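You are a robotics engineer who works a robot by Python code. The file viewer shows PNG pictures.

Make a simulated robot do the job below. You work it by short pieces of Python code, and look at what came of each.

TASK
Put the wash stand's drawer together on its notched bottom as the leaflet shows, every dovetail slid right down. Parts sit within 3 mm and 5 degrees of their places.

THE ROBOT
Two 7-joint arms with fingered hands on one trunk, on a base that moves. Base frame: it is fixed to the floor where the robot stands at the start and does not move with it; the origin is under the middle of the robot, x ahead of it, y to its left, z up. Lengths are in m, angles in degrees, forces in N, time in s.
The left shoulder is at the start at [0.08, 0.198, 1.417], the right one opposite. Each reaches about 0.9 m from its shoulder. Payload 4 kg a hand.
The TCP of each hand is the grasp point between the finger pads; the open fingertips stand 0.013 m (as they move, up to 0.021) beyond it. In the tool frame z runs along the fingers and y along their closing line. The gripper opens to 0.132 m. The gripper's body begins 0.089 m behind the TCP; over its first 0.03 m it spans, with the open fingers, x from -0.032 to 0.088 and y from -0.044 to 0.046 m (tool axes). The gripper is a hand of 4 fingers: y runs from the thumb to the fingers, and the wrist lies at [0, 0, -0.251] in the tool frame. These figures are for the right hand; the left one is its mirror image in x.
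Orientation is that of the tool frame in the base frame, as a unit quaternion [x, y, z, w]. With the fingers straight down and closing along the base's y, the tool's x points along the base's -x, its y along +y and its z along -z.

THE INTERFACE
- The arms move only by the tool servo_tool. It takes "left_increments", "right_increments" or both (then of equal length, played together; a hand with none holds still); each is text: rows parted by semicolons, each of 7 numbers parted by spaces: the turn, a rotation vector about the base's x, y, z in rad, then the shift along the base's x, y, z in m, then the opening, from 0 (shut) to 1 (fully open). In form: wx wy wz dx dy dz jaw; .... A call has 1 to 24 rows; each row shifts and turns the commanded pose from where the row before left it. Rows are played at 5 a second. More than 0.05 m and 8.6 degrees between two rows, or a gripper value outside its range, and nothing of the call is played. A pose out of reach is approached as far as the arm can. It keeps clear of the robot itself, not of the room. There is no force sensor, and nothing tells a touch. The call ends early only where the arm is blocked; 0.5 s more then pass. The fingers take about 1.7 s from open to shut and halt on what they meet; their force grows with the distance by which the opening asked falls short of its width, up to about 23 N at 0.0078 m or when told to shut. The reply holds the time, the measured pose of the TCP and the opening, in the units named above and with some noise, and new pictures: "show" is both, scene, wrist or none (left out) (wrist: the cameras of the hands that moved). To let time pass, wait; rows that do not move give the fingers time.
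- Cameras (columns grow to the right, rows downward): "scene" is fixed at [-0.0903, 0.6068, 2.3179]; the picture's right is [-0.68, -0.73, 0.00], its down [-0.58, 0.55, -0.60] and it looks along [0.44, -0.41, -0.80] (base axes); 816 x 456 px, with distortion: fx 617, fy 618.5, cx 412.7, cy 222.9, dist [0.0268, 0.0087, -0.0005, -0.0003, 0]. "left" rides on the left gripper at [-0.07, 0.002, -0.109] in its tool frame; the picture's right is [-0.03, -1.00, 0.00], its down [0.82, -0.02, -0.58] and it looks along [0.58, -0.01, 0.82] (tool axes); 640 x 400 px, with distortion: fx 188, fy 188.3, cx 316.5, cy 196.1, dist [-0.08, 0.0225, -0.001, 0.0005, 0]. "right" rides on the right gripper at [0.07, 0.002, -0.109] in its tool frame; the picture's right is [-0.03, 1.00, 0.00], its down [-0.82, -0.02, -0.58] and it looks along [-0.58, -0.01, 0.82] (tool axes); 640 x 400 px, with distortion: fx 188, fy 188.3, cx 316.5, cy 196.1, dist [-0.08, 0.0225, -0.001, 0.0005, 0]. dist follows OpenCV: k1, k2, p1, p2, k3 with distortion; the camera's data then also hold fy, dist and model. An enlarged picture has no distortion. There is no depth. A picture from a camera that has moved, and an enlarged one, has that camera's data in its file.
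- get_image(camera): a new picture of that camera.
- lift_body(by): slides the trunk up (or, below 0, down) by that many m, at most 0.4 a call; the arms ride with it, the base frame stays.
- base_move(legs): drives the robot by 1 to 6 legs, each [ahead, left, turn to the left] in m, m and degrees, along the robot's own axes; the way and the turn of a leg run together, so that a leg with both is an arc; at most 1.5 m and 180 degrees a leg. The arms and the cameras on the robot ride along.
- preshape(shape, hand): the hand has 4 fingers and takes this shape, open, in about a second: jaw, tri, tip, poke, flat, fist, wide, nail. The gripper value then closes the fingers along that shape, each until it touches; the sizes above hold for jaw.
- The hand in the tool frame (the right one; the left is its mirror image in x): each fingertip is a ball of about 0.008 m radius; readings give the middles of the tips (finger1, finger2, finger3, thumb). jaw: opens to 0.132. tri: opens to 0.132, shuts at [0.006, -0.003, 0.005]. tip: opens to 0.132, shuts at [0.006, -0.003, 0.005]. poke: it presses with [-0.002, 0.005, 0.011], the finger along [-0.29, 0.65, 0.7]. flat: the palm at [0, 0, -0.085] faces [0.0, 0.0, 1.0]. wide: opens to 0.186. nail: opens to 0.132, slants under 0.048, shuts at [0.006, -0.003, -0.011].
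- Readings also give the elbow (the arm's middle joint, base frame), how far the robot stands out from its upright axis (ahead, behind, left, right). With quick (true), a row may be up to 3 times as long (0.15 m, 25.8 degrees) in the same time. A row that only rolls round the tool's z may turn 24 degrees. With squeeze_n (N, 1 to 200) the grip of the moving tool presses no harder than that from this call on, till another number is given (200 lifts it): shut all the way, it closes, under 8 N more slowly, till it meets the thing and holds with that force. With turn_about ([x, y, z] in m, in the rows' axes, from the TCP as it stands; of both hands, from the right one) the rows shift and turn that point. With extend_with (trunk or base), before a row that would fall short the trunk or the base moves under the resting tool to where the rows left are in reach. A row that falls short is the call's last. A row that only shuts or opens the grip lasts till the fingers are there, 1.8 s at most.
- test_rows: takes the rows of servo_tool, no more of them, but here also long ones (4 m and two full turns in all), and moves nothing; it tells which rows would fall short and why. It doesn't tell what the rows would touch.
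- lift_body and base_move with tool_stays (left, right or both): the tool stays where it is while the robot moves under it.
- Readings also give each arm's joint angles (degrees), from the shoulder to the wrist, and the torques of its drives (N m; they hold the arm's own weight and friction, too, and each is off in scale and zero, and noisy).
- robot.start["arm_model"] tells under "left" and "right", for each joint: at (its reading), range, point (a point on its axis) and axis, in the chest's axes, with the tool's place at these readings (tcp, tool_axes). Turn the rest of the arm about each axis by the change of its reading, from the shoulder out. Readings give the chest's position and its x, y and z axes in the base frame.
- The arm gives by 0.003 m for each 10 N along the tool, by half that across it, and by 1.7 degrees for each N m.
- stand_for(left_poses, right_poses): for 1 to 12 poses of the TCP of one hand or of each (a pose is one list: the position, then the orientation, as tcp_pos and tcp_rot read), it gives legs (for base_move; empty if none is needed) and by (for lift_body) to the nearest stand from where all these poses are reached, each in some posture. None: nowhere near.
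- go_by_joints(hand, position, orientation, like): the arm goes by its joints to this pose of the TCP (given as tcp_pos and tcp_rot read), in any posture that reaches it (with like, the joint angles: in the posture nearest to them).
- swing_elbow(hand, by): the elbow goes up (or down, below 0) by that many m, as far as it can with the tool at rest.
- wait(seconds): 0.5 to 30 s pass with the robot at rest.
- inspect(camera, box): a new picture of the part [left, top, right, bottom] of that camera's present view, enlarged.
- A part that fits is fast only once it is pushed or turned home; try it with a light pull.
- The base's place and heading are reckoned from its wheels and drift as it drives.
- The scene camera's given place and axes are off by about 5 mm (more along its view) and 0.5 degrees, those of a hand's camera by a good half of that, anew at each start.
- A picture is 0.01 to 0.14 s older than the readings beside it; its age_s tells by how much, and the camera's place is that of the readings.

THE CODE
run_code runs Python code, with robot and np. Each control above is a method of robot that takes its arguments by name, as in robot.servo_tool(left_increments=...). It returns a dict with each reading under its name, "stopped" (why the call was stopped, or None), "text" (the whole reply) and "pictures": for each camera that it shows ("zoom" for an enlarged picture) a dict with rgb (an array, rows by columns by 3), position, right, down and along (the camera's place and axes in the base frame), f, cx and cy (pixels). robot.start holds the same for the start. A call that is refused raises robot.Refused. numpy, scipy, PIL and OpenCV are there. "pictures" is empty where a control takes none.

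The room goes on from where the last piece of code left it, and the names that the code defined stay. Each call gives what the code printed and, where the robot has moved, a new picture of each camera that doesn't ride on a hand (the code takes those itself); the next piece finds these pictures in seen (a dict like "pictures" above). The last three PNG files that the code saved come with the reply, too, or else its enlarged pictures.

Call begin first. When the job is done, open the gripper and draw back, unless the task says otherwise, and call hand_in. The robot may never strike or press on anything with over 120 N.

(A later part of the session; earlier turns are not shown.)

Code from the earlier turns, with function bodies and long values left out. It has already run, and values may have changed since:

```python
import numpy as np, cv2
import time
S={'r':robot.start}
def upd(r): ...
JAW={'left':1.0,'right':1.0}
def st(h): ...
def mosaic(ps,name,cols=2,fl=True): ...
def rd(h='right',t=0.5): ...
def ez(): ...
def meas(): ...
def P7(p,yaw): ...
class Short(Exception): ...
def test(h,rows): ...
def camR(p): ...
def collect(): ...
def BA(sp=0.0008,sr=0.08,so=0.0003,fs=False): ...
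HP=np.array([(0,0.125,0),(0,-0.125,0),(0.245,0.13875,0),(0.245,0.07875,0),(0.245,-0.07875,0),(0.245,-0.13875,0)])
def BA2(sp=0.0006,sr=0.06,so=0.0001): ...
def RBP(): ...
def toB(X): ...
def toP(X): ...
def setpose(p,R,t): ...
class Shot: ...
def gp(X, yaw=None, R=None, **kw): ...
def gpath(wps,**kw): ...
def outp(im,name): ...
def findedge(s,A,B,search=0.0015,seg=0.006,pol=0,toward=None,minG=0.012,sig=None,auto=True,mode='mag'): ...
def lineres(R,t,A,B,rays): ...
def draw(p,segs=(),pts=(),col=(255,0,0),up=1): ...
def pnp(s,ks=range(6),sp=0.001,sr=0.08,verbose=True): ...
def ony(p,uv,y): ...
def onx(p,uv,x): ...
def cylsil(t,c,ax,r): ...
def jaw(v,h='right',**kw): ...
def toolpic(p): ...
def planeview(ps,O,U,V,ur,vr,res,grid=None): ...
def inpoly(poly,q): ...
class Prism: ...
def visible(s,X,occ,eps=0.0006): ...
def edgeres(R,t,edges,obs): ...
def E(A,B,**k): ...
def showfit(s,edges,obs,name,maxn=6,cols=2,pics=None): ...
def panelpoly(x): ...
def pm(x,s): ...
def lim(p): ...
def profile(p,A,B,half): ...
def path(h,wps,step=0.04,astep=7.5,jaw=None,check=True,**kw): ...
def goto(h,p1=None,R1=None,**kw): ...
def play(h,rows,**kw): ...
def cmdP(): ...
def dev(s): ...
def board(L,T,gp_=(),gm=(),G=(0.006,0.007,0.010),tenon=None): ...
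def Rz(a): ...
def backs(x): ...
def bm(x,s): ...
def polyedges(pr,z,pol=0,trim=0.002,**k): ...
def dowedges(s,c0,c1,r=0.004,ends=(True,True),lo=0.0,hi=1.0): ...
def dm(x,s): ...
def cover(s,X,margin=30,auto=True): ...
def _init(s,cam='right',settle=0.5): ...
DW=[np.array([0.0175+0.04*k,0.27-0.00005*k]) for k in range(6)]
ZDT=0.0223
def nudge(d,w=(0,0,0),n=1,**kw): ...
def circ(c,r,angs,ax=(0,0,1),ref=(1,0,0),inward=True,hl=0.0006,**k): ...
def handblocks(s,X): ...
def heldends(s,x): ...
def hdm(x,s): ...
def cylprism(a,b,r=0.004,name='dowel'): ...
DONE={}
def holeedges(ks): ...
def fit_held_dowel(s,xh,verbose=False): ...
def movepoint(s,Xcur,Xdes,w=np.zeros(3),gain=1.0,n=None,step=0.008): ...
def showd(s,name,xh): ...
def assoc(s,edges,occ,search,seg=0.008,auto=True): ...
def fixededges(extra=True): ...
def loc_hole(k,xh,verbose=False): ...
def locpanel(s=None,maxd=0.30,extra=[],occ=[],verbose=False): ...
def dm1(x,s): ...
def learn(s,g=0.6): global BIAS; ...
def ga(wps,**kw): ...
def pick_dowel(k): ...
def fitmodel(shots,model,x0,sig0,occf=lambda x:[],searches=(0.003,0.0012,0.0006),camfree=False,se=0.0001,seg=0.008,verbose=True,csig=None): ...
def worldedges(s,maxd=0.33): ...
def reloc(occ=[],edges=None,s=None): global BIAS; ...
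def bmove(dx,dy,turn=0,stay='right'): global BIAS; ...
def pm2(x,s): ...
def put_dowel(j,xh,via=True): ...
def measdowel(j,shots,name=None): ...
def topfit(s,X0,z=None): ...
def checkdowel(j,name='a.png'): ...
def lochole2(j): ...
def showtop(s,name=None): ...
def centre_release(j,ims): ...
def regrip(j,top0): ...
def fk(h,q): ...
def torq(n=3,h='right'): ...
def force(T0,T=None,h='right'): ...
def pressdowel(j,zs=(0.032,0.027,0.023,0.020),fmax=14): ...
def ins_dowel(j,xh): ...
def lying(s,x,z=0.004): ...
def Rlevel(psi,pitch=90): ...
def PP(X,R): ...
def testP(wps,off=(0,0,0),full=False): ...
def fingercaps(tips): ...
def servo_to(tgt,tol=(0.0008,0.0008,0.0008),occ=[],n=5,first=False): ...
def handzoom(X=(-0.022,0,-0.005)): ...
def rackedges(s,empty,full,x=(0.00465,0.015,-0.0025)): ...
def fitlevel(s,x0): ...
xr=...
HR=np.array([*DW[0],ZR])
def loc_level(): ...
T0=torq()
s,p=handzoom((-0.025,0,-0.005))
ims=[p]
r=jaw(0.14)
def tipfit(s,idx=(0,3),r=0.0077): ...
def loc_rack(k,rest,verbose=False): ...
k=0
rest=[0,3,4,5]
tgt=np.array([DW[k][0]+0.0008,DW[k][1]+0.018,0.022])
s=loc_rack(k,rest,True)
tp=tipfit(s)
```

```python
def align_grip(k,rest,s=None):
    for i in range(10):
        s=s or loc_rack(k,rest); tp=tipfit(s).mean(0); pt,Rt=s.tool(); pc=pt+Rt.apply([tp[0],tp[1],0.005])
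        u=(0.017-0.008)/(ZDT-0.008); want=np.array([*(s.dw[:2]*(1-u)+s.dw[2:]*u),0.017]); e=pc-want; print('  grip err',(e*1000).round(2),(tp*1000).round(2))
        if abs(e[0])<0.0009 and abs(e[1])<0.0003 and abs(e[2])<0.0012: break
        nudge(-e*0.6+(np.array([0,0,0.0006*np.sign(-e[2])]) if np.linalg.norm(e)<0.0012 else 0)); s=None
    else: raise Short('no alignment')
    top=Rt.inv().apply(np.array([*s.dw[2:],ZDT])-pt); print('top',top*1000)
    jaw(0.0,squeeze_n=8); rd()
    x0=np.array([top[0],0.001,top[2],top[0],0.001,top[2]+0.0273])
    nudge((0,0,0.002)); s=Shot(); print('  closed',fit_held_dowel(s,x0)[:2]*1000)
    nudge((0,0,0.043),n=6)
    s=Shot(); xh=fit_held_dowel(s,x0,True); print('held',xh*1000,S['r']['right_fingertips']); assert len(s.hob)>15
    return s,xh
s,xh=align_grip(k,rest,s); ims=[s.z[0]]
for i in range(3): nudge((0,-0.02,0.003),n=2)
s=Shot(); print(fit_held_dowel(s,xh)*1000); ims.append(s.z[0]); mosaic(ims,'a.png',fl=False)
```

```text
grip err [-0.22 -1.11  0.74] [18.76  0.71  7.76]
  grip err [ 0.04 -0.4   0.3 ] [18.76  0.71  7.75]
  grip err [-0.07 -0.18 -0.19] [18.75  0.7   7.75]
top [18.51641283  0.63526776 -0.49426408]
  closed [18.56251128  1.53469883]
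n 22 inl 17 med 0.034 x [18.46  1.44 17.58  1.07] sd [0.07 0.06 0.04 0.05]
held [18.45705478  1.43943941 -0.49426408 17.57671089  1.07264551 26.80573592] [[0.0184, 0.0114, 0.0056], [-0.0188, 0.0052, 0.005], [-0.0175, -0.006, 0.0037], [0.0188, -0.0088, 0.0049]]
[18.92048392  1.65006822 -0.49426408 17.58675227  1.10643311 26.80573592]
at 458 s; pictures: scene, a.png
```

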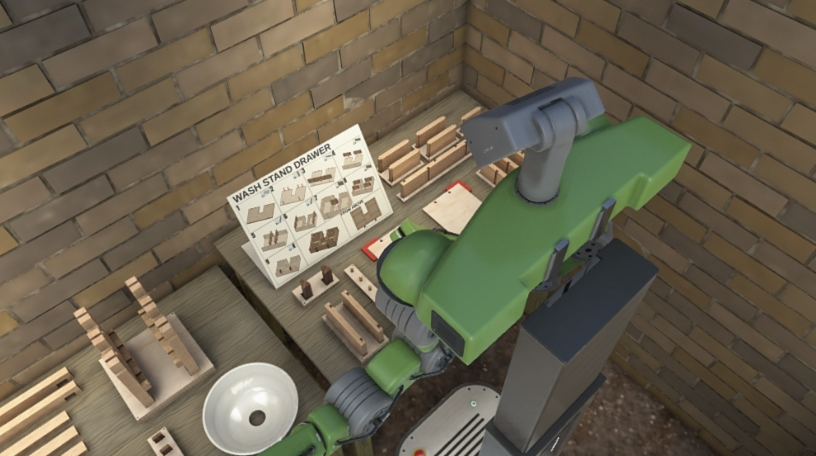

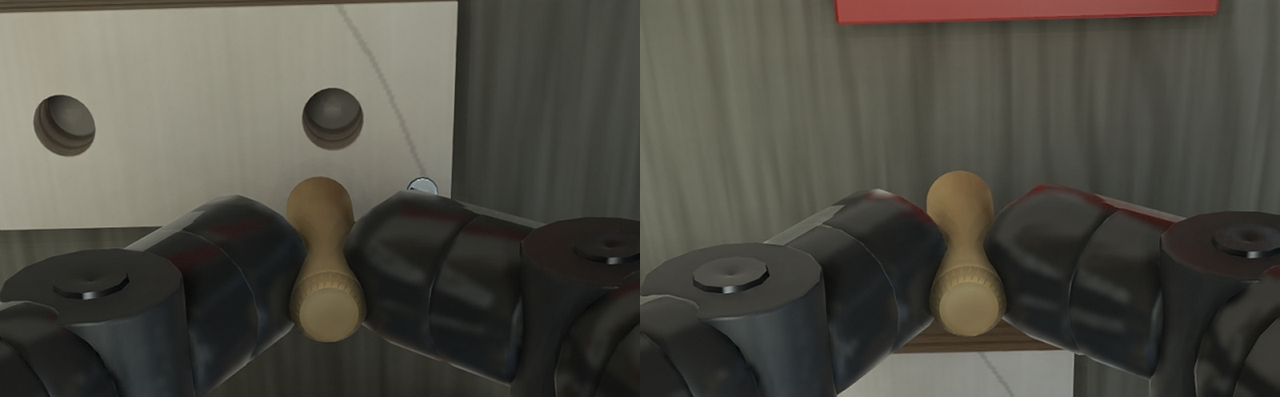

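```python
LE=0.0256
def holding(): t=S['r']['right_fingertips']; return t[0][1]-t[3][1]>0.0145
def fit_bottom(s,xh):
    s.nohand=True
    def m(x,s):
        a,b=heldends(s,[xh[0],xh[1],xh[2],x[0],x[1],xh[5]]); ax=(a-b)/np.linalg.norm(a-b)
        return circ(b,0.00393,range(-70,71,14),ax,s.t-b,pol=1,mode='chroma',minG=0.008)
    x,sd=fitmodel([s],m,xh[3:5],[0.002]*2,searches=(0.0015,0.0007,0.0004),verbose=False); s.nohand=False
    return np.r_[xh[:3],x,xh[5]]
def put_dowel2(j,xh):
    H=HP[j]; xh=xh.copy(); xh[5]=xh[2]+LE; xtop=xh[:3].copy()
    ga([((0.12,0.2,0.078),90),((H[0],H[1]+0.018,0.078),90),((H[0],H[1]+0.018,0.05),90)],step=0.03); assert holding()
    s,xh=loc_hole(j,xh); a,b=heldends(s,xh); learn(s); print('over',(b-H)*1000,(a-b)*1000,xh*1000); assert s.nh>=7
    ax=(a-b)/np.linalg.norm(a-b); assert ax[2]>np.cos(np.radians(5))
    movepoint(s,b,H+[0,0,0.005],np.cross(ax,[0,0,1])*0.6)
    for i in range(8):
        s,xh=loc_hole(j,xh); a,b=heldends(s,xh); e=b-H; print('  tip',e*1000,s.nh)
        if np.linalg.norm(e[:2])<0.0007 and e[2]<0.0055 and s.nh>=7 and i>0: break
        movepoint(s,b,H+[0,0,0.004],gain=0.7 if np.linalg.norm(e[:2])>0.0015 else 0.45)
    else: raise Short('no alignment')
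    ims=[s.z[0]['rgb'][100:350,220:420]]; T0=torq(2); zc=e[2]
    DONE['dowel%d'%j]=cylprism(H+[0,0,0.021],H,name='dowel%d'%j)
    d=-e*0.35
    for i in range(10):
        dz=0.002 if zc>-0.002 else 0.003
        nudge((d[0],d[1],-dz)); zc-=dz; F=force(T0); ok=holding()
        s=lochole2(j); a,b=heldends(s,xh); e=(a+b)/2-H; e[2]=b[2]; print('  in',(e*1000).round(2),'F',F.round(1),ok); ims.append(s.z[0]['rgb'][100:350,220:420])
        mosaic(ims,'b.png',cols=6)
        if not ok: raise Short('lost')
        if e[2]>-0.002 and F[2]>2.5: nudge((0,0,0.003)); raise Short('on the rim')
        if e[2]<-0.0085 or (F[2]>5 and e[2]<-0.006): break
        d=-e*0.4
    jaw(0.16); nudge((0,0,0.05),n=4)
t=time.time(); xh=np.array([0.0185,0.0015,-0.0005,0.0183,0.0011,0.025])
put_dowel2(5,xh); xx=checkdowel(5); print(time.time()-t)
```

```text
over [-1.4392647  -1.26982786 26.53832942] [-0.50058109 -0.89479342 25.59778356] [18.68206722  1.84517975 -0.5        17.82401225  1.39629052 25.1       ]
  tip [1.30904095 1.1741649  4.65680698] 9
  tip [0.29171566 0.95104582 3.14188926] 9
  tip [0.49001418 0.84140037 3.6531531 ] 9
  tip [ 0.12877367 -0.01652879  4.17807508] 9
  in [ 0.06 -0.39  1.75] F [0.1 0.1 0.1] True
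  in [-0.37  0.19  0.81] F [ 0.5 -0.1  1.3] True
  in [-0.12  0.16 -0.56] F [ 0.2 -0.   2.8] True
Traceback (most recent call last):
  File "code73", line 36, in <module>
    put_dowel2(5,xh); xx=checkdowel(5); print(time.time()-t)
    ~~~~~~~~~~^^^^^^
  File "code73", line 31, in put_dowel2
    if e[2]>-0.002 and F[2]>2.5: nudge((0,0,0.003)); raise Short('on the rim')
                                                     ^^^^^^^^^^^^^^^^^^^^^^^^^
Short: on the rim
at 475 s; pictures: scene, b.png
```

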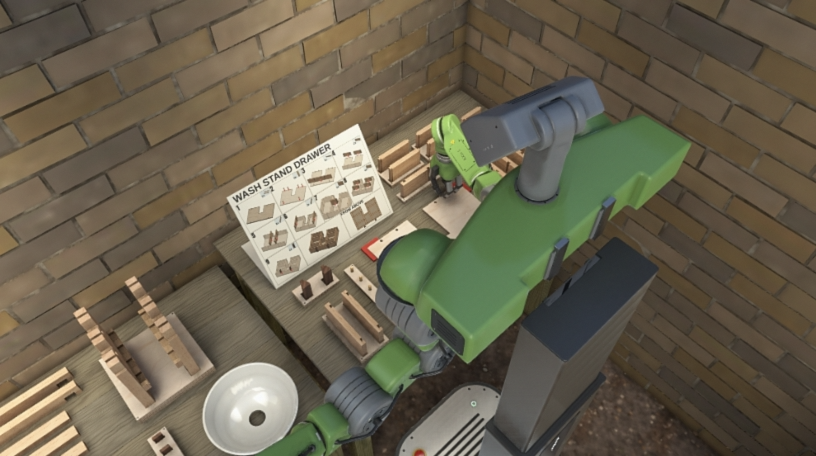

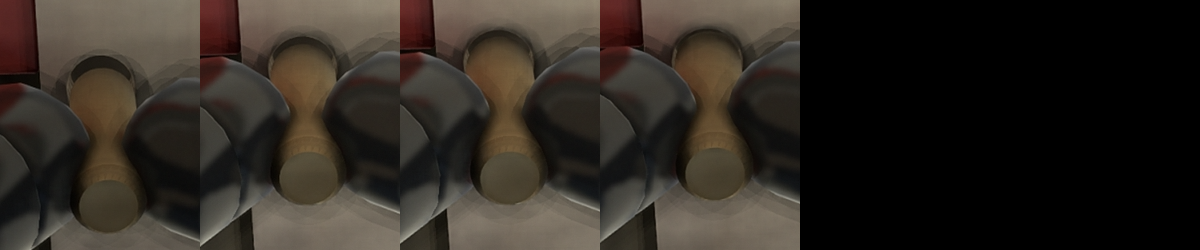

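```python
def push_dowel(j,xh,T0,ims):
    H=HP[j]; s=lochole2(j); a,b=heldends(s,xh); e=(a+b)/2-H; d=-e*0.35
    for i in range(12):
        nudge((d[0],d[1],-0.0025)); F=force(T0); ok=holding()
        s=lochole2(j); a,b=heldends(s,xh); e=(a+b)/2-H; e[2]=b[2]; print('  in',(e*1000).round(2),'F',F.round(1),ok); ims.append(s.z[0]['rgb'][100:350,220:420])
        mosaic(ims,'b.png',cols=6)
        if not ok: raise Short('lost')
        if e[2]>-0.001 and F[2]>5.5: nudge((0,0,0.004)); raise Short('on the rim')
        if e[2]<-0.008: break
        d=-e*0.4
    jaw(0.16); nudge((0,0,0.05),n=4)
xh=np.array([18.68,1.8,-0.5,17.82,1.4,25.1])/1000
T0=torq(2); push_dowel(5,xh,T0,[]); xx=checkdowel(5)
```

```text
in [0.5  1.4  0.04] F [1.  0.1 1.2] True
  in [ 0.27  0.63 -2.26] F [1.1 0.2 3.2] True
  in [ 0.45 -0.19 -4.07] F [0.6 0.4 6.3] True
  in [ 0.96 -0.93 -5.2 ] F [0.5 0.1 7.7] True
  in [ 1.18 -0.76 -6.62] F [ 0.  -0.   8.9] True
  in [ 1.05 -0.65 -8.59] F [-0.2 -1.4 10.5] True
dowel 5 foot [0.23 0.23] top [ 0.25  1.59 21.95] tilt 4.4 sd [0.07 0.07 0.05 0.05 0.09]
at 494 s; pictures: scene, b.png, a.png
```

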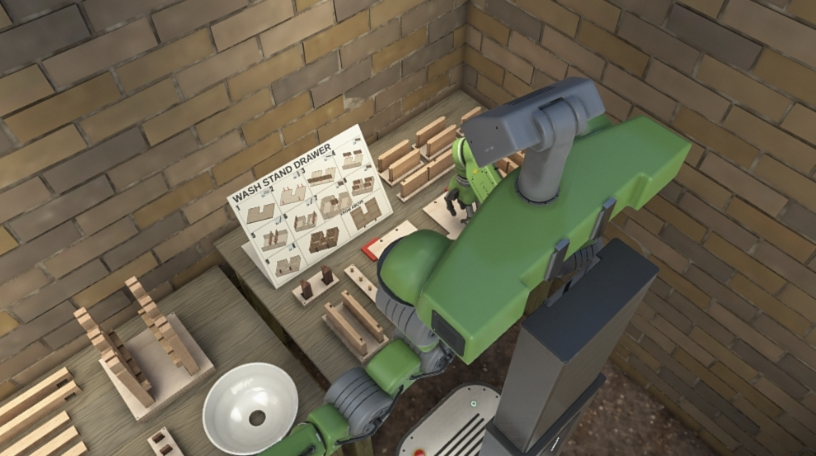

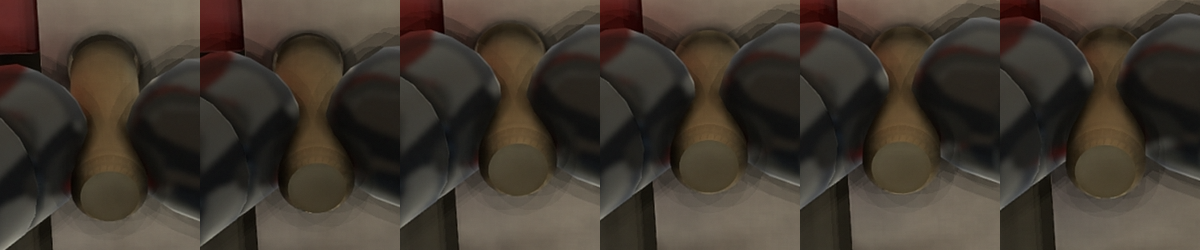

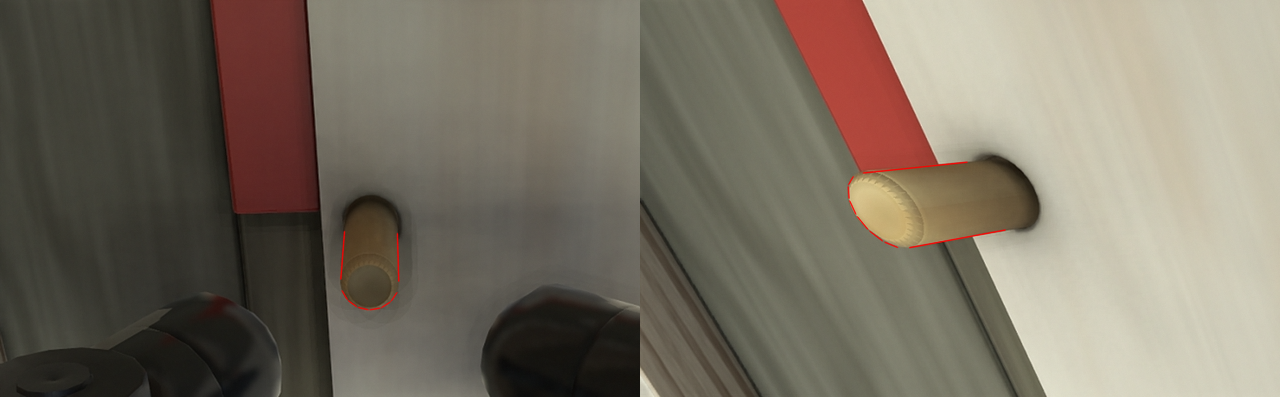

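```python
def pressdowel(j,top=None,fmax=18):
    H=HP[j]; top=H+[0,0,0.0185] if top is None else np.array(top); jaw(0.0,squeeze_n=200)
    zc=top[2]+0.0138; tgt=np.array([top[0]+0.001,top[1]+0.0187,zc+0.005])
    ga([((tgt[0],tgt[1],0.07),90),((tgt[0],tgt[1],zc+0.009),90)])
    for i in range(5):
        s=lochole2(j); e=s.tool()[0]-tgt
        if np.linalg.norm(e[:2])<0.0008 and i>0: break
        nudge(-e*0.7)
    learn(s); T0=torq(); z=s.tool()[0][2]
    nudge((-e[0]*0.3,-e[1]*0.3,zc-0.003-z)); F=force(T0); print('  touch',F.round(1)); sh=(H-top)[:2]; last=None
    for i in range(8):
        d=sh if i==0 else (0,0)
        nudge((d[0],d[1],-0.003)); F=force(T0); s=lochole2(j); zt=s.tool()[0]; print('  press',F.round(1),((zt-H-[0.001,0.0187,0])*1000).round(1))
        if F[2]>fmax or (zt[2]<0.0305 and F[2]>12): break
    nudge((0,0,0.015),n=2); nudge((0,0,0.035),n=2); jaw(0.16)
pressdowel(5,xx[2:5]); xx=checkdowel(5)
```

```text
touch [-0.4 -0.1  2.6]
  press [0.  0.  5.9] [ 0.9  0.4 34.1]
  press [-0.6 -0.1  8.9] [ 1.3 -0.7 32.5]
  press [ 0.  -0.3 10.9] [ 1.4 -1.1 30.4]
  press [-0.9  0.2 13.8] [ 2.1 -1.9 29.8]
dowel 5 foot [ 0.28 -0.32] top [ 0.28 -0.89 18.37] tilt 1.8 sd [0.07 0.07 0.05 0.06 0.1 ]
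at 515 s; pictures: scene, a.png
```

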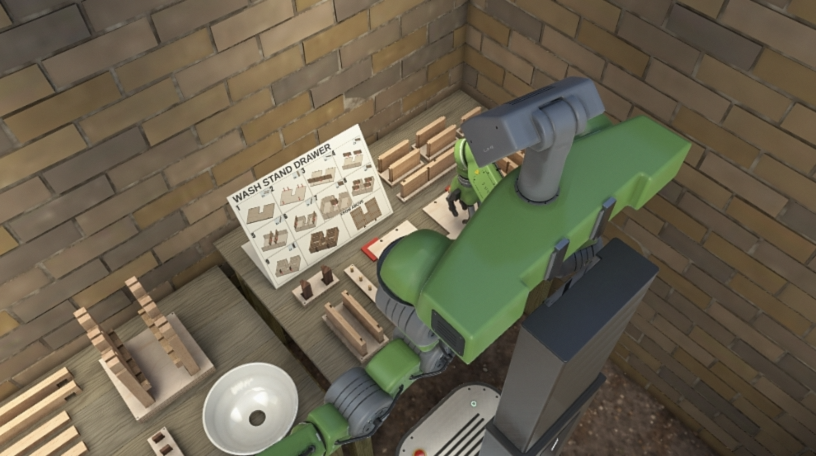

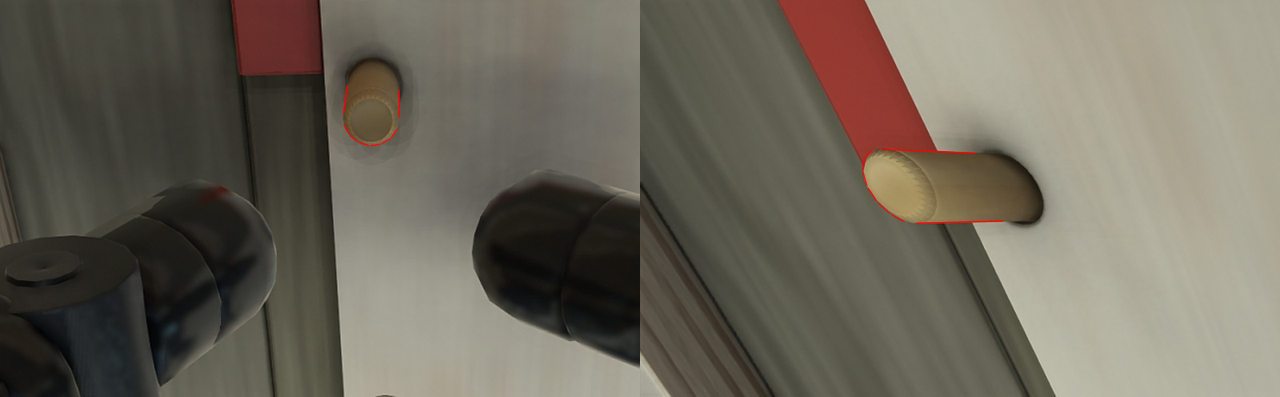

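```python
def do_dowel(k,rest,j):
    tgt=np.array([DW[k][0]+0.0008,DW[k][1]+0.0187,0.022]); jaw(0.14,squeeze_n=8)
    ga([((tgt[0],0.22,0.085),90),((tgt[0],tgt[1],0.08),90),((tgt[0],tgt[1],0.048),90)])
    s=loc_rack(k,rest); learn(s,0.8); print('hover',dev(s)[0],len(s.ob)); assert len(s.ob)>25
    ga([(tgt,90)],step=0.01)
    s,xh=align_grip(k,rest)
    assert abs(xh[3]-0.0179)<0.0009
    H=HP[j]; xh=xh.copy(); xh[5]=xh[2]+LE
    ga([((tgt[0],0.2,0.078),90),((H[0],H[1]+0.018,0.078),90),((H[0],H[1]+0.018,0.05),90)],step=0.03); assert holding()
    s,xh=loc_hole(j,xh); a,b=heldends(s,xh); learn(s); print('over',(b-H)*1000,(a-b)*1000,xh*1000); assert s.nh>=7
    ax=(a-b)/np.linalg.norm(a-b); assert ax[2]>np.cos(np.radians(5))
    movepoint(s,b,H+[0,0,0.005],np.cross(ax,[0,0,1])*0.5)
    for i in range(9):
        s,xh=loc_hole(j,xh); a,b=heldends(s,xh); e=b-H; print('  tip',e*1000,s.nh)
        if np.linalg.norm(e[:2])<0.0007 and e[2]<0.0055 and s.nh>=7 and i>0: break
        movepoint(s,b,H+[0,0,0.004],gain=0.7 if np.linalg.norm(e[:2])>0.0015 else 0.45)
    else: raise Short('no alignment')
    ims=[s.z[0]['rgb'][100:350,220:420]]; T0=torq(2); S['xh']=xh
    DONE['dowel%d'%j]=cylprism(H+[0,0,0.021],H,name='dowel%d'%j)
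    d=-e*0.35
    for i in range(10):
        nudge((d[0],d[1],-0.0025)); F=force(T0); ok=holding()
        s=lochole2(j); a,b=heldends(s,xh); e=(a+b)/2-H; e[2]=b[2]; print('  in',(e*1000).round(2),'F',F.round(1),ok); ims.append(s.z[0]['rgb'][100:350,220:420])
        mosaic(ims,'b.png',cols=6)
        if not ok: raise Short('lost')
        if e[2]>-0.001 and F[2]>5.5: nudge((0,0,0.004)); raise Short('on the rim')
        if e[2]<-0.007 or (e[2]<-0.0045 and F[2]>7): break
        d=-e*0.4
    jaw(0.16); nudge((0,0,0.05),n=4)
    xx=checkdowel(j,'c.png'); pressdowel(j,xx[2:5]); return checkdowel(j)
t=time.time(); xx=do_dowel(3,[3,4,5],4); print(time.time()-t)
```

```text
hover [ 0.61427763  4.58102031 -1.54891821] 76
  grip err [ 1.56 -1.71  1.72] [18.83  0.56  7.74]
  grip err [ 0.03 -1.21  0.69] [18.81  0.62  7.75]
  grip err [ 0.84 -0.35  0.12] [18.78  0.62  7.77]
  grip err [ 0.9  -0.31  0.12] [18.78  0.62  7.76]
  grip err [ 0.32  0.55 -0.63] [18.81  0.62  7.78]
  grip err [-0.01  0.2   0.08] [18.78  0.62  7.79]
top [19.06419368  0.64089796 -0.2190385 ]
  closed [18.71992456  0.71979902]
n 24 inl 21 med 0.027 x [18.49  0.73 18.21  0.43] sd [0.06 0.05 0.04 0.05]
held [18.48911649  0.73272257 -0.2190385  18.21187265  0.43027869 27.0809615 ] [[0.0181, 0.0091, 0.0054], [-0.0184, 0.0052, 0.0043], [-0.0175, -0.0059, 0.0043], [0.0172, -0.0088, 0.0047]]
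over [ 0.10824512 -3.00862823 25.49508442] [-0.20782673 -0.23680438 25.60042317] [19.02898565  0.70789177 -0.2190385  18.77132428  0.47434224 25.3809615 ]
  tip [0.73218561 0.38791386 6.14730369] 9
  tip [1.00326122 0.39395103 5.6889244 ] 9
  tip [0.031036   0.30366977 4.89848611] 9
  in [-0.67 -0.18  2.04] F [ 0.5  0.  -0.1] True
  in [-0.26 -0.34 -0.2 ] F [ 0.1 -0.1  2.3] True
  in [ 0.59 -0.46 -1.38] F [-0.7  0.   4.1] True
  in [ 1.4  -0.62 -3.55] F [-0.7 -0.1  6.6] True
  in [ 0.99 -0.56 -4.6 ] F [-0.2 -0.2  9. ] True
dowel 4 foot [ 0.41 -0.03] top [ 0.77 -0.12 22.71] tilt 1.2 sd [0.07 0.07 0.05 0.05 0.09]
  touch [-0.7 -0.2  6.8]
  press [-1.1 -0.1  9.4] [ 1.  -0.4 34. ]
  press [ 0.  -0.   9.7] [ 0.6 -1.4 31.5]
  press [-0.8 -0.1 14.4] [ 1.2 -1.6 30.7]
  press [ 1.1 -0.3 15.5] [ 2.7 -2.2 29.1]
dowel 4 foot [ 0.62 -0.04] top [ 1.41 -0.27 18.27] tilt 2.7 sd [0.08 0.08 0.05 0.05 0.09]
232.86583614349365
at 576 s; pictures: scene, b.png, c.png, a.png
```

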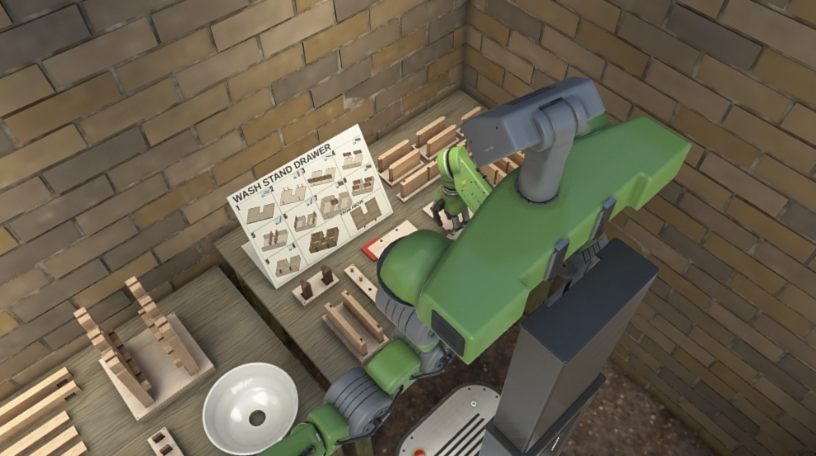

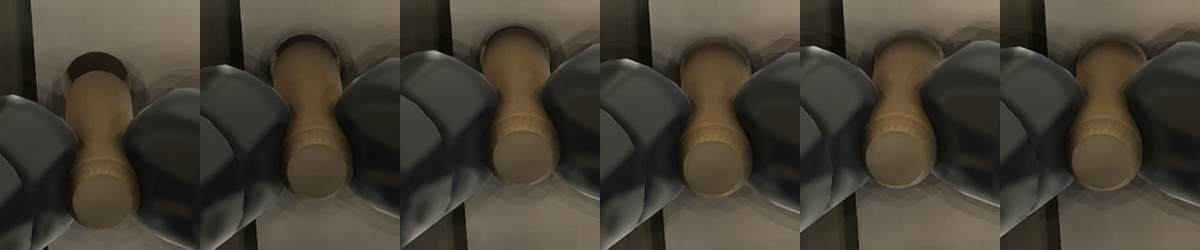

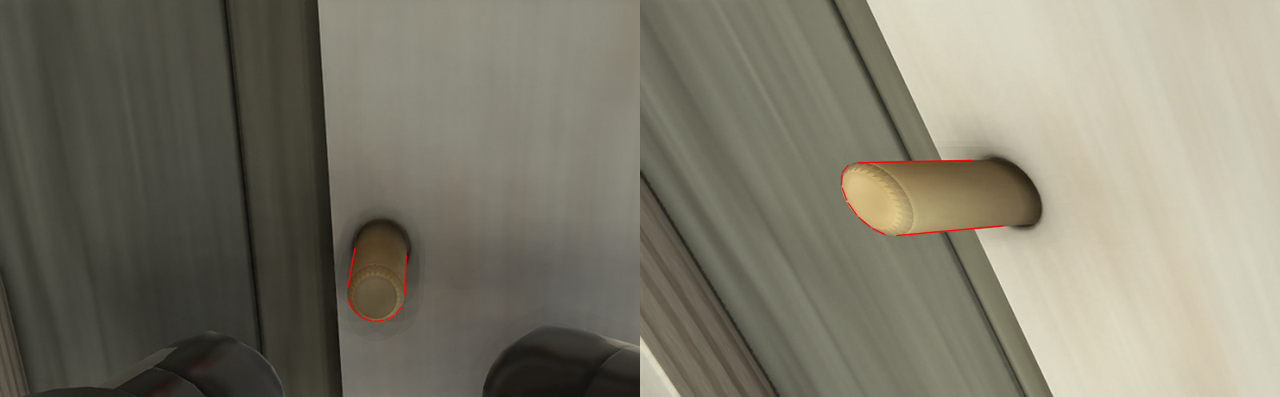

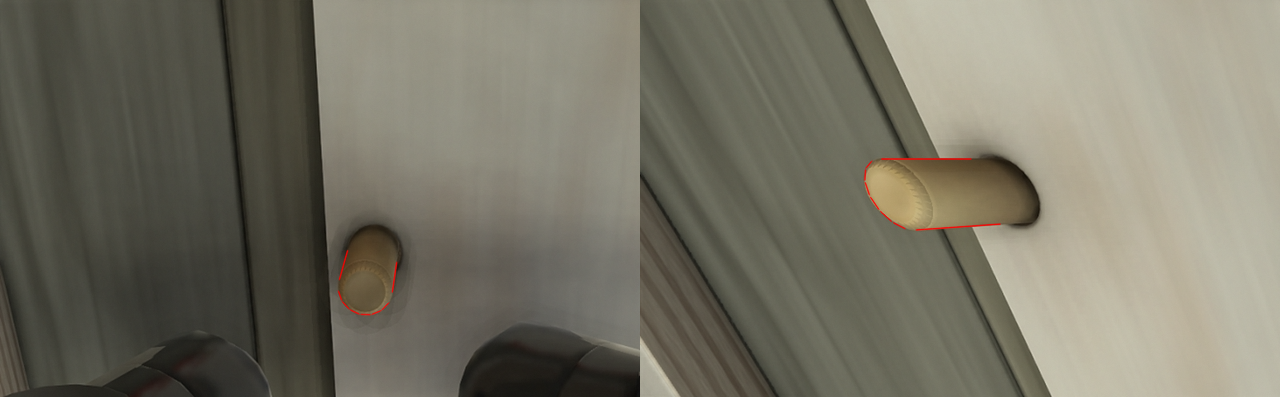

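```python
def pressdowel(j,top=None,fmax=18):
    H=HP[j]; top=H+[0,0,0.0185] if top is None else np.array(top); jaw(0.0,squeeze_n=200)
    zc=top[2]+0.0138; tgt=np.array([top[0]+0.0007,top[1]+0.0187,zc+0.005])
    ga([((tgt[0],tgt[1],0.07),90),((tgt[0],tgt[1],zc+0.009),90)])
    for i in range(5):
        s=lochole2(j); e=s.tool()[0]-tgt
        if np.linalg.norm(e[:2])<0.0008 and i>0: break
        nudge(-e*0.7)
    learn(s); T0=torq(); z=s.tool()[0][2]
    nudge((-e[0]*0.3,-e[1]*0.3,zc-0.003-z)); F=force(T0); print('  touch',F.round(1)); d=(H-top)[:2]+[-0.0004,0.0004]
    for i in range(8):
        nudge((d[0],d[1],-0.003)); F=force(T0); s=lochole2(j); e=s.tool()[0]-H-[0.001,0.0182,0]; print('  press',F.round(1),(e*1000).round(1))
        if F[2]>fmax or (e[2]<0.0305 and F[2]>13): break
        d=-e[:2]*0.6+[-0.0003,0.0003]
    nudge((0,0,0.015),n=2); nudge((0,0,0.035),n=2); jaw(0.16)
t=time.time(); xx=do_dowel(4,[4,5],3); print(time.time()-t)
```

```text
hover [-1.71013613  2.25268264  0.76939477] 60
  grip err [ 1.9 -0.5 -1. ] [18.68  0.45  7.76]
  grip err [ 0.82 -0.43 -0.13] [18.69  0.44  7.77]
  grip err [-0.31 -0.05  0.35] [18.69  0.46  7.78]
top [18.7128028   0.18810254  0.04994584]
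  closed [18.25300582  0.49131076]
n 22 inl 18 med 0.026 x [18.13  0.45 17.79  0.56] sd [0.06 0.05 0.04 0.05]
held [18.12738229  0.45352775  0.04994584 17.78730219  0.56280632 27.34994584] [[0.0178, 0.0084, 0.0043], [-0.0179, 0.0042, 0.0048], [-0.0185, -0.007, 0.0053], [0.0175, -0.0097, 0.0048]]
over [ 2.1795953   0.4504354  25.57306459] [ 0.98757855  0.01683056 25.6036162 ] [18.37203719 -0.31437094  0.04994584 18.38813198  0.76289331 25.64994584]
  tip [ 0.31743557 -0.32846552  3.92875577] 9
  tip [ 0.36770082 -0.36285156  3.93695172] 9
  in [ 0.1  -0.65  1.26] F [0.1 0.2 0.2] True
  in [-1.   -0.58 -0.43] F [ 1.  -0.1  2.1] True
  in [-0.01 -0.52 -2.12] F [ 0.1 -0.2  3.9] True
  in [ 0.61 -0.54 -3.47] F [-0.2 -0.3  5.6] True
  in [ 0.38 -0.47 -5.38] F [ 0.3 -0.4  8.1] True
dowel 3 foot [ 0.25 -0.18] top [ 0.56 -0.75 23.29] tilt 2.1 sd [0.07 0.07 0.05 0.05 0.1 ]
  touch [-0.9  0.2  4. ]
  press [-1.4 -0.2  8. ] [ 2.   1.8 35.6]
  press [-0.5  0.1 12.5] [ 1.8  0.7 35. ]
  press [ 0.6 -0.1 10.7] [ 0.1  1.  30.8]
  press [ 0.3  0.6 14.1] [ 0.5  0.2 30.4]
dowel 3 foot [-0.01 -0.14] top [-0.33 -0.83 18.23] tilt 2.5 sd [0.08 0.07 0.05 0.05 0.09]
243.18638682365417
at 631 s; pictures: scene, b.png, c.png, a.png
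```

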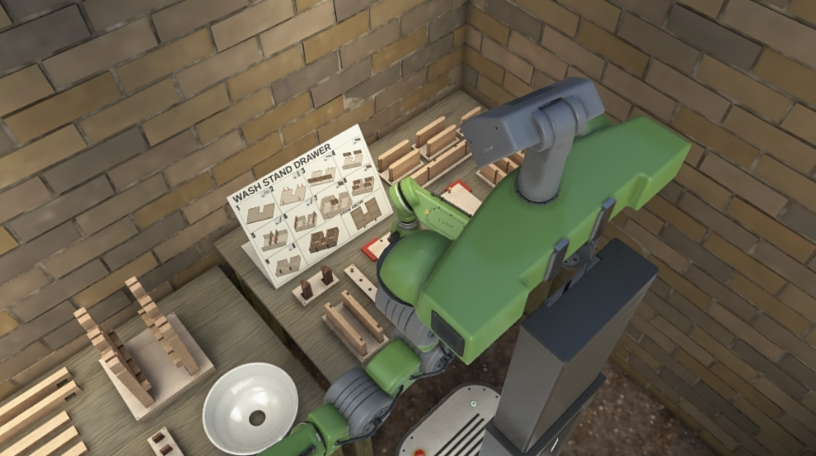

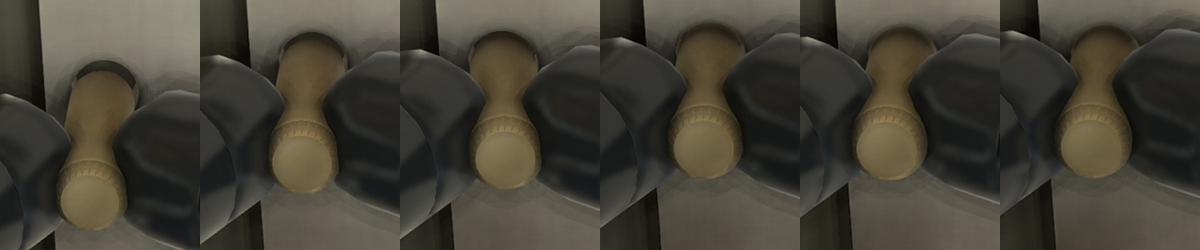

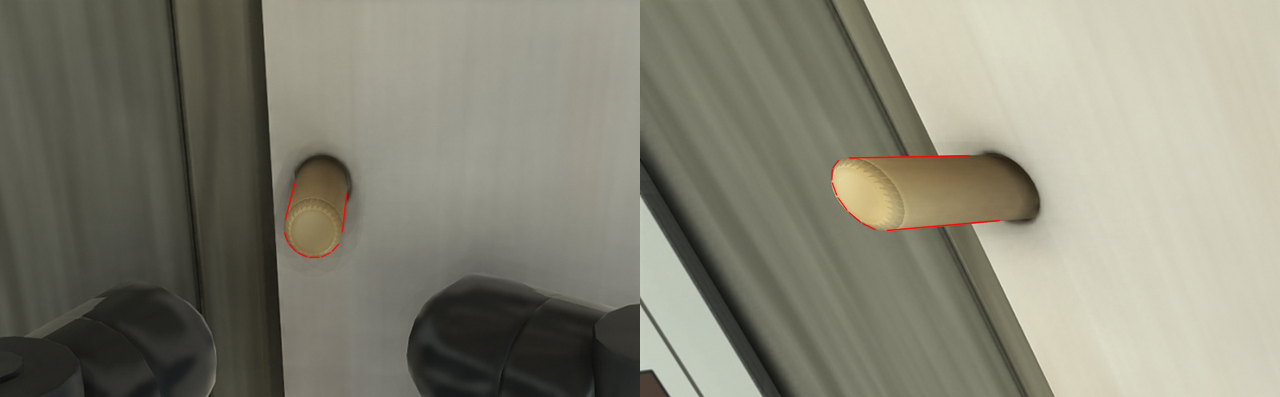

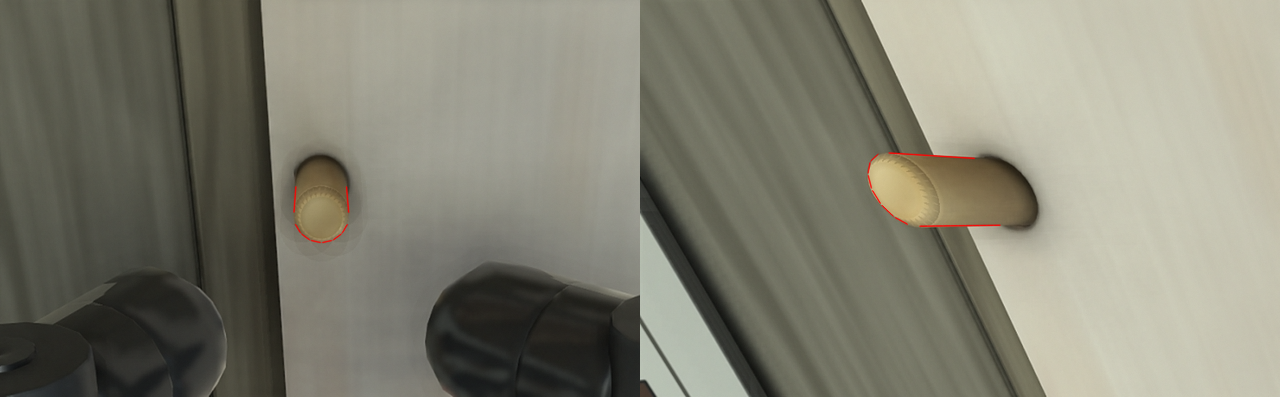

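```python
t=time.time(); xx=do_dowel(5,[5],2); print(time.time()-t)
```

```text
hover [ 0.73877235  2.03627388 -0.52884967] 45
  grip err [ 0.69 -0.64 -0.14] [18.85  0.79  7.8 ]
  grip err [0.66 0.4  1.19] [18.86  0.79  7.81]
  grip err [ 0.03 -0.22 -0.29] [18.86  0.83  7.82]
top [18.79420906  0.8877046  -0.58633677]
  closed [19.15120102  1.61417443]
n 19 inl 16 med 0.01 x [18.95  0.69 17.55  1.86] sd [0.07 0.07 0.04 0.05]
held [18.94551425  0.6888266  -0.58633677 17.5460798   1.86400979 26.71366323] [[0.0175, 0.0113, 0.0045], [-0.0189, 0.0052, 0.0046], [-0.0176, -0.007, 0.0044], [0.0181, -0.0066, 0.0051]]
over [-0.84378149 -0.46211626 25.37527583] [ 1.30892133 -1.2154377  25.60194202] [19.42244952  0.6648274  -0.58633677 18.19386081  1.99920688 25.01366323]
  tip [-1.15922108 -0.0612279   5.1946902 ] 9
  tip [-0.98770658  0.13172174  5.40839502] 9
  tip [-0.51543779 -0.43171717  4.83218222] 9
  in [-0.09 -0.31  2.13] F [0.3 0.1 0.2] True
  in [-0.14 -0.37  0.18] F [0.4 0.2 1.1] True
  in [-0.03 -0.89 -0.89] F [-0.2  0.   3.8] True
  in [ 0.64 -0.49 -2.73] F [-1.1 -0.4  6.8] True
  in [ 1.06 -0.46 -4.43] F [-0.6 -0.2  7.6] True
  in [ 0.43  0.18 -4.68] F [-0.  -0.7  9.7] True
dowel 2 foot [0.08 0.24] top [-0.7   1.07 22.46] tilt 3.7 sd [0.07 0.07 0.05 0.05 0.09]
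  touch [-0.1 -0.6  5.1]
  press [ 0.2 -0.   7.6] [ 1.2  1.8 33.5]
  press [ 0.8 -0.2  8. ] [ 0.1  1.5 31.4]
  press [ 1.  0. 12.] [ 0.3  1.2 30.7]
  press [ 0.7 -0.4 15.9] [ 0.5  1.3 30.4]
dowel 2 foot [ 0.06 -0.02] top [-0.57 -0.19 18.02] tilt 2.1 sd [0.07 0.08 0.05 0.05 0.11]
218.68170809745789
at 688 s; pictures: scene, b.png, c.png, a.png
```

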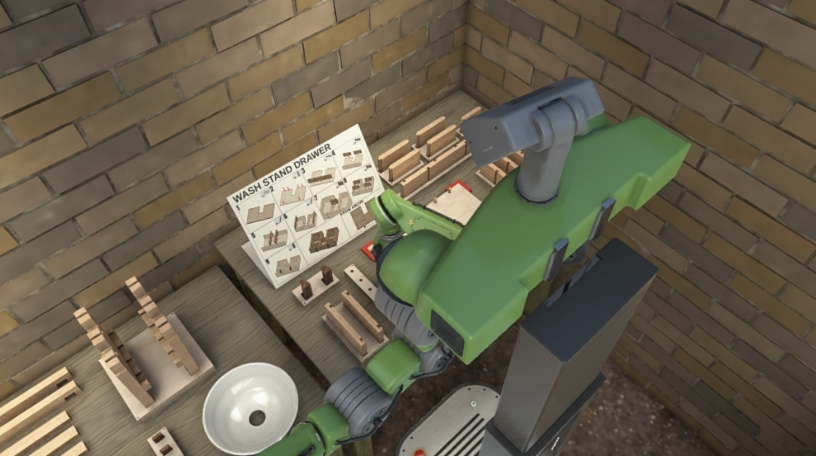

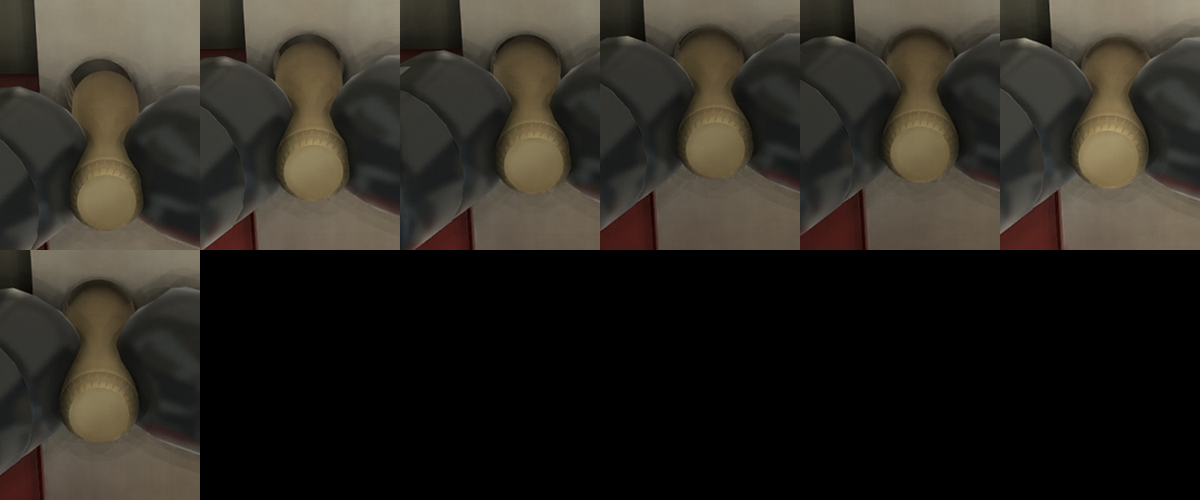

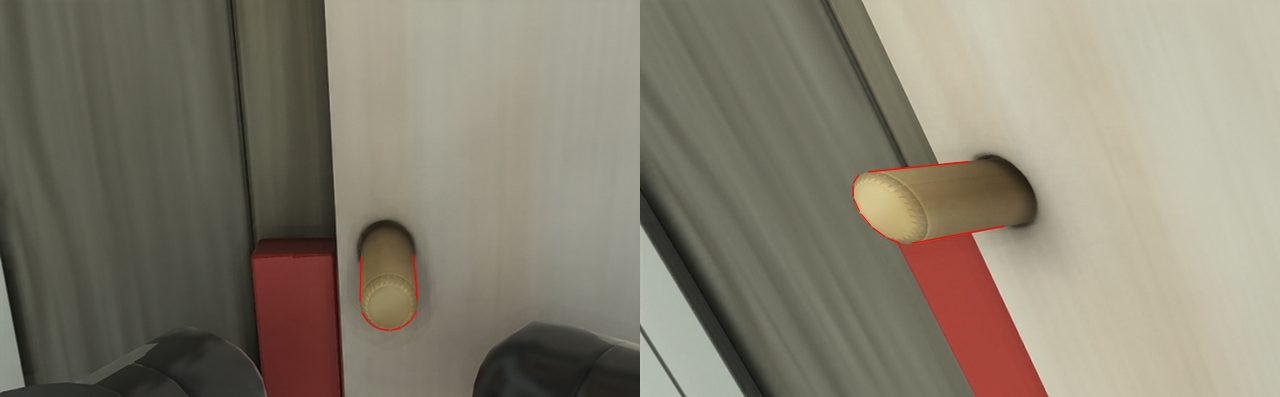

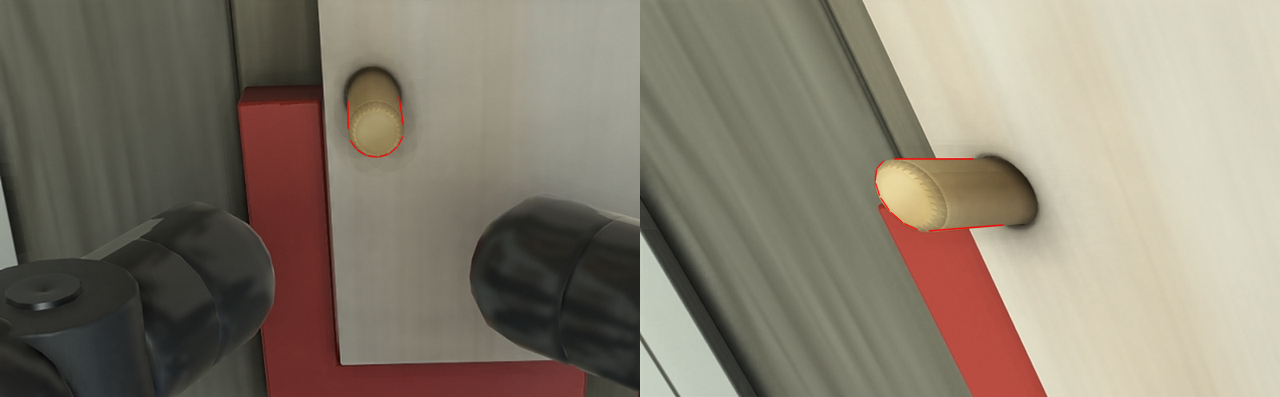

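```python
def regrip(j,top0):
    H=HP[j]; tgt=np.array([top0[0]+0.0007,top0[1]+0.0187,0.0185]); jaw(0.14)
    ga([((tgt[0],tgt[1],0.07),90),((tgt[0],tgt[1],0.045),90)]); s=lochole2(j); learn(s)
    ga([(tgt,90)],step=0.01)
    for i in range(6):
        s=lochole2(j); e=s.tool()[0]-tgt; print('grip err',e*1000)
        if abs(e[0])<0.001 and abs(e[1])<0.0005 and abs(e[2])<0.0012: break
        nudge(-e*0.6)
    jaw(0.0,squeeze_n=8)
def centre_release(j,ims):
    H=HP[j]; top=H+[0,0,0.0185]
    for i in range(4):
        s=lochole2(j); top=topfit(s,top); e=top-H-[0,0.0002,0]; print('   top',e*1000,'tool',s.tool()[0]*1000); ims.append(showtop(s))
        if np.linalg.norm(e[:2])<0.0005 or np.linalg.norm(e[:2])>0.0025: break
        nudge((-e[0]*0.8,-e[1]*0.5,-0.0005))
    jaw(0.16); nudge((0,0,0.05),n=4)
ims=[]; regrip(4,HP[4]+[0.0014,-0.0003,0]); centre_release(4,ims); mosaic(ims,'b.png',cols=4); xx=checkdowel(4)
```

```text
grip err [-0.06010859 -0.8295769  -0.84109887]
grip err [-0.28531703 -0.4110769   0.69689071]
   top [ 0.75334843 -0.09646805 18.5       ] tool [246.94488003 -60.67156395  19.19688994]
   top [-0.3337394  0.4090733 18.5      ] tool [245.82524182 -59.97979477  18.72907175]
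   top [-0.46260367  0.47108019 18.5       ] tool [245.73854544 -59.94567938  18.72291178]
   top [-0.53756325  0.42808126 18.5       ] tool [245.78202312 -60.31414716  18.60164428]
dowel 4 foot [0.2  0.07] top [-0.36  0.42 18.33] tilt 2.2 sd [0.08 0.07 0.05 0.05 0.09]
at 704 s; pictures: scene, b.png, a.png
```

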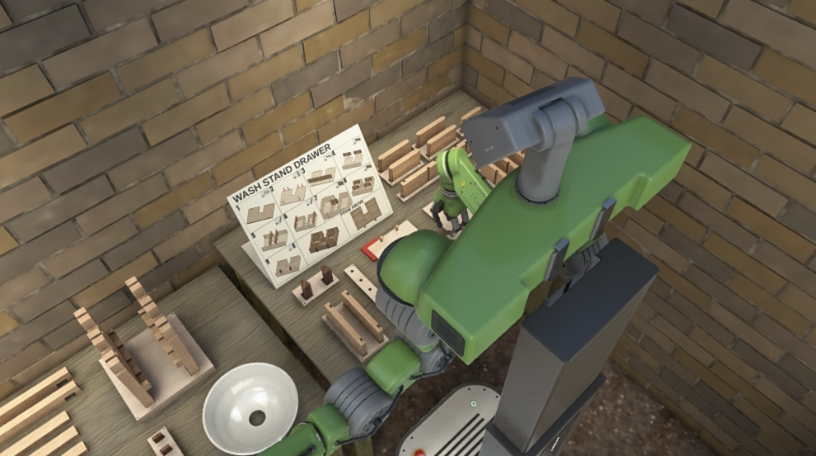

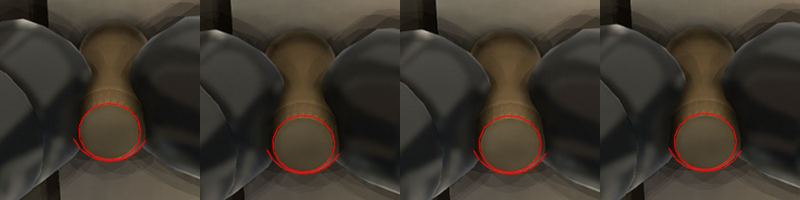

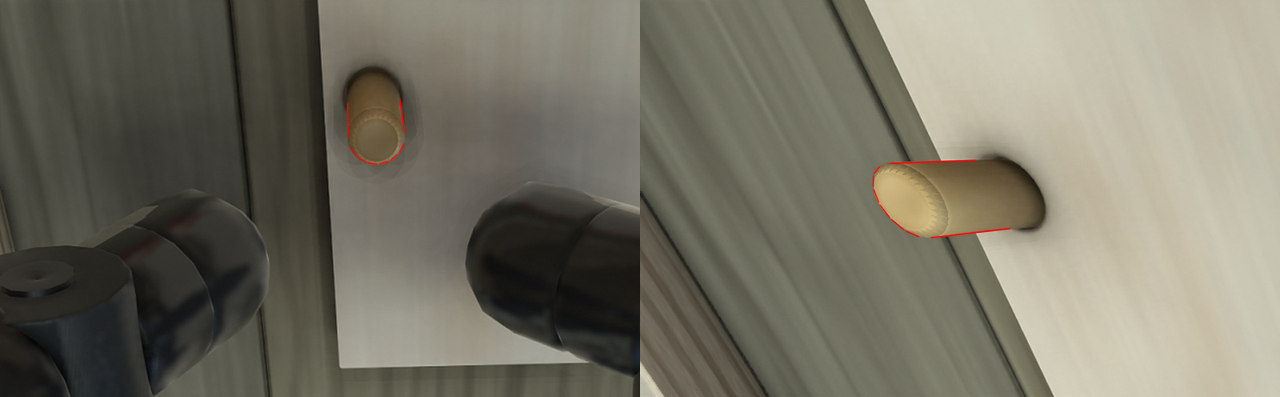

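```python
DTOP={0:(-0.57,-0.3),1:(0.31,-0.45),2:(-0.57,-0.19),3:(-0.33,-0.83),4:(-0.36,0.42),5:(0.28,-0.89)}
for j in range(6): DONE['dowel%d'%j]=cylprism(HP[j]+[DTOP[j][0]/1000,DTOP[j][1]/1000,0.0195],HP[j],name='dowel%d'%j)
jaw(1.0,squeeze_n=200); ga([((0.2,-0.1,0.15),60)])
bmove(0.09,-0.15); ga([((0.20,-0.15,0.15),0)]); s=reloc(); st('right')
SF=[]
for pos,yaw in [((0.30,-0.11,0.17),0),((0.30,-0.29,0.17),0),((0.34,-0.20,0.17),90)]:
    ga([(pos,yaw)]); s=locpanel(verbose=True); learn(s); SF.append(s); print(dev(s))
    for X in [(0.327,y,0.063) for y in np.arange(-0.39,-0.02,0.06)]+[(x,y,0.063) for x in (0.40,0.455) for y in (-0.05,-0.16,-0.21,-0.32,-0.37,-0.43)]:
        if not handblocks(s,np.array(X)): cover(s,X,margin=50)
ims=[planeview(s.z+[s.full],(0,0,0.0633),(0,-1,0),(-1,0,0),(-0.02,0.48),(-0.49,-0.30),0.0004,0.02) for s in SF]
mosaic(ims,'a.png',cols=1)
```

```text
base [0.2939, -0.1016, -0.2] None [0.2959, -0.0993, 1.4142]
n 47 inl 46 med 0.03 x [0.] sd [1000.      0.77    0.81    0.4     0.23    0.22    0.12]
reloc: shift [-1.7 -0.1  0.9] yaw -0.02 PB [ 0.5021 -0.1722  0.8325] -1.06
right t=713.8 [ 0.6985 -0.3259  0.9828] rv [ 0.    0.11 -1.26] w 0.1317 q [5.0, -25.2, 50.3, 89.0, 116.7, 151.8, 22.7]
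n 25 inl 25 med 0.005 x [0.] sd [1000.      0.98    0.97    0.52    0.27    0.29    0.11]
(array([ 1.2206221 , -4.52768159,  0.10875542]), array([-0.12655662,  0.09149382, -0.14955749]))
n 8 inl 8 med 0.018 x [0.] sd [1000.      0.98    0.97    0.93    0.3     0.39    0.75]
(array([ 0.00249084, -5.02163715, -0.88238836]), array([-0.06372229,  0.02934406, -0.17115869]))
(array([ 3.00880692, -2.10323645,  0.780428  ]), array([ 0.11832208,  0.23152937, -0.23197613]))
at 722 s; pictures: scene, a.png
```

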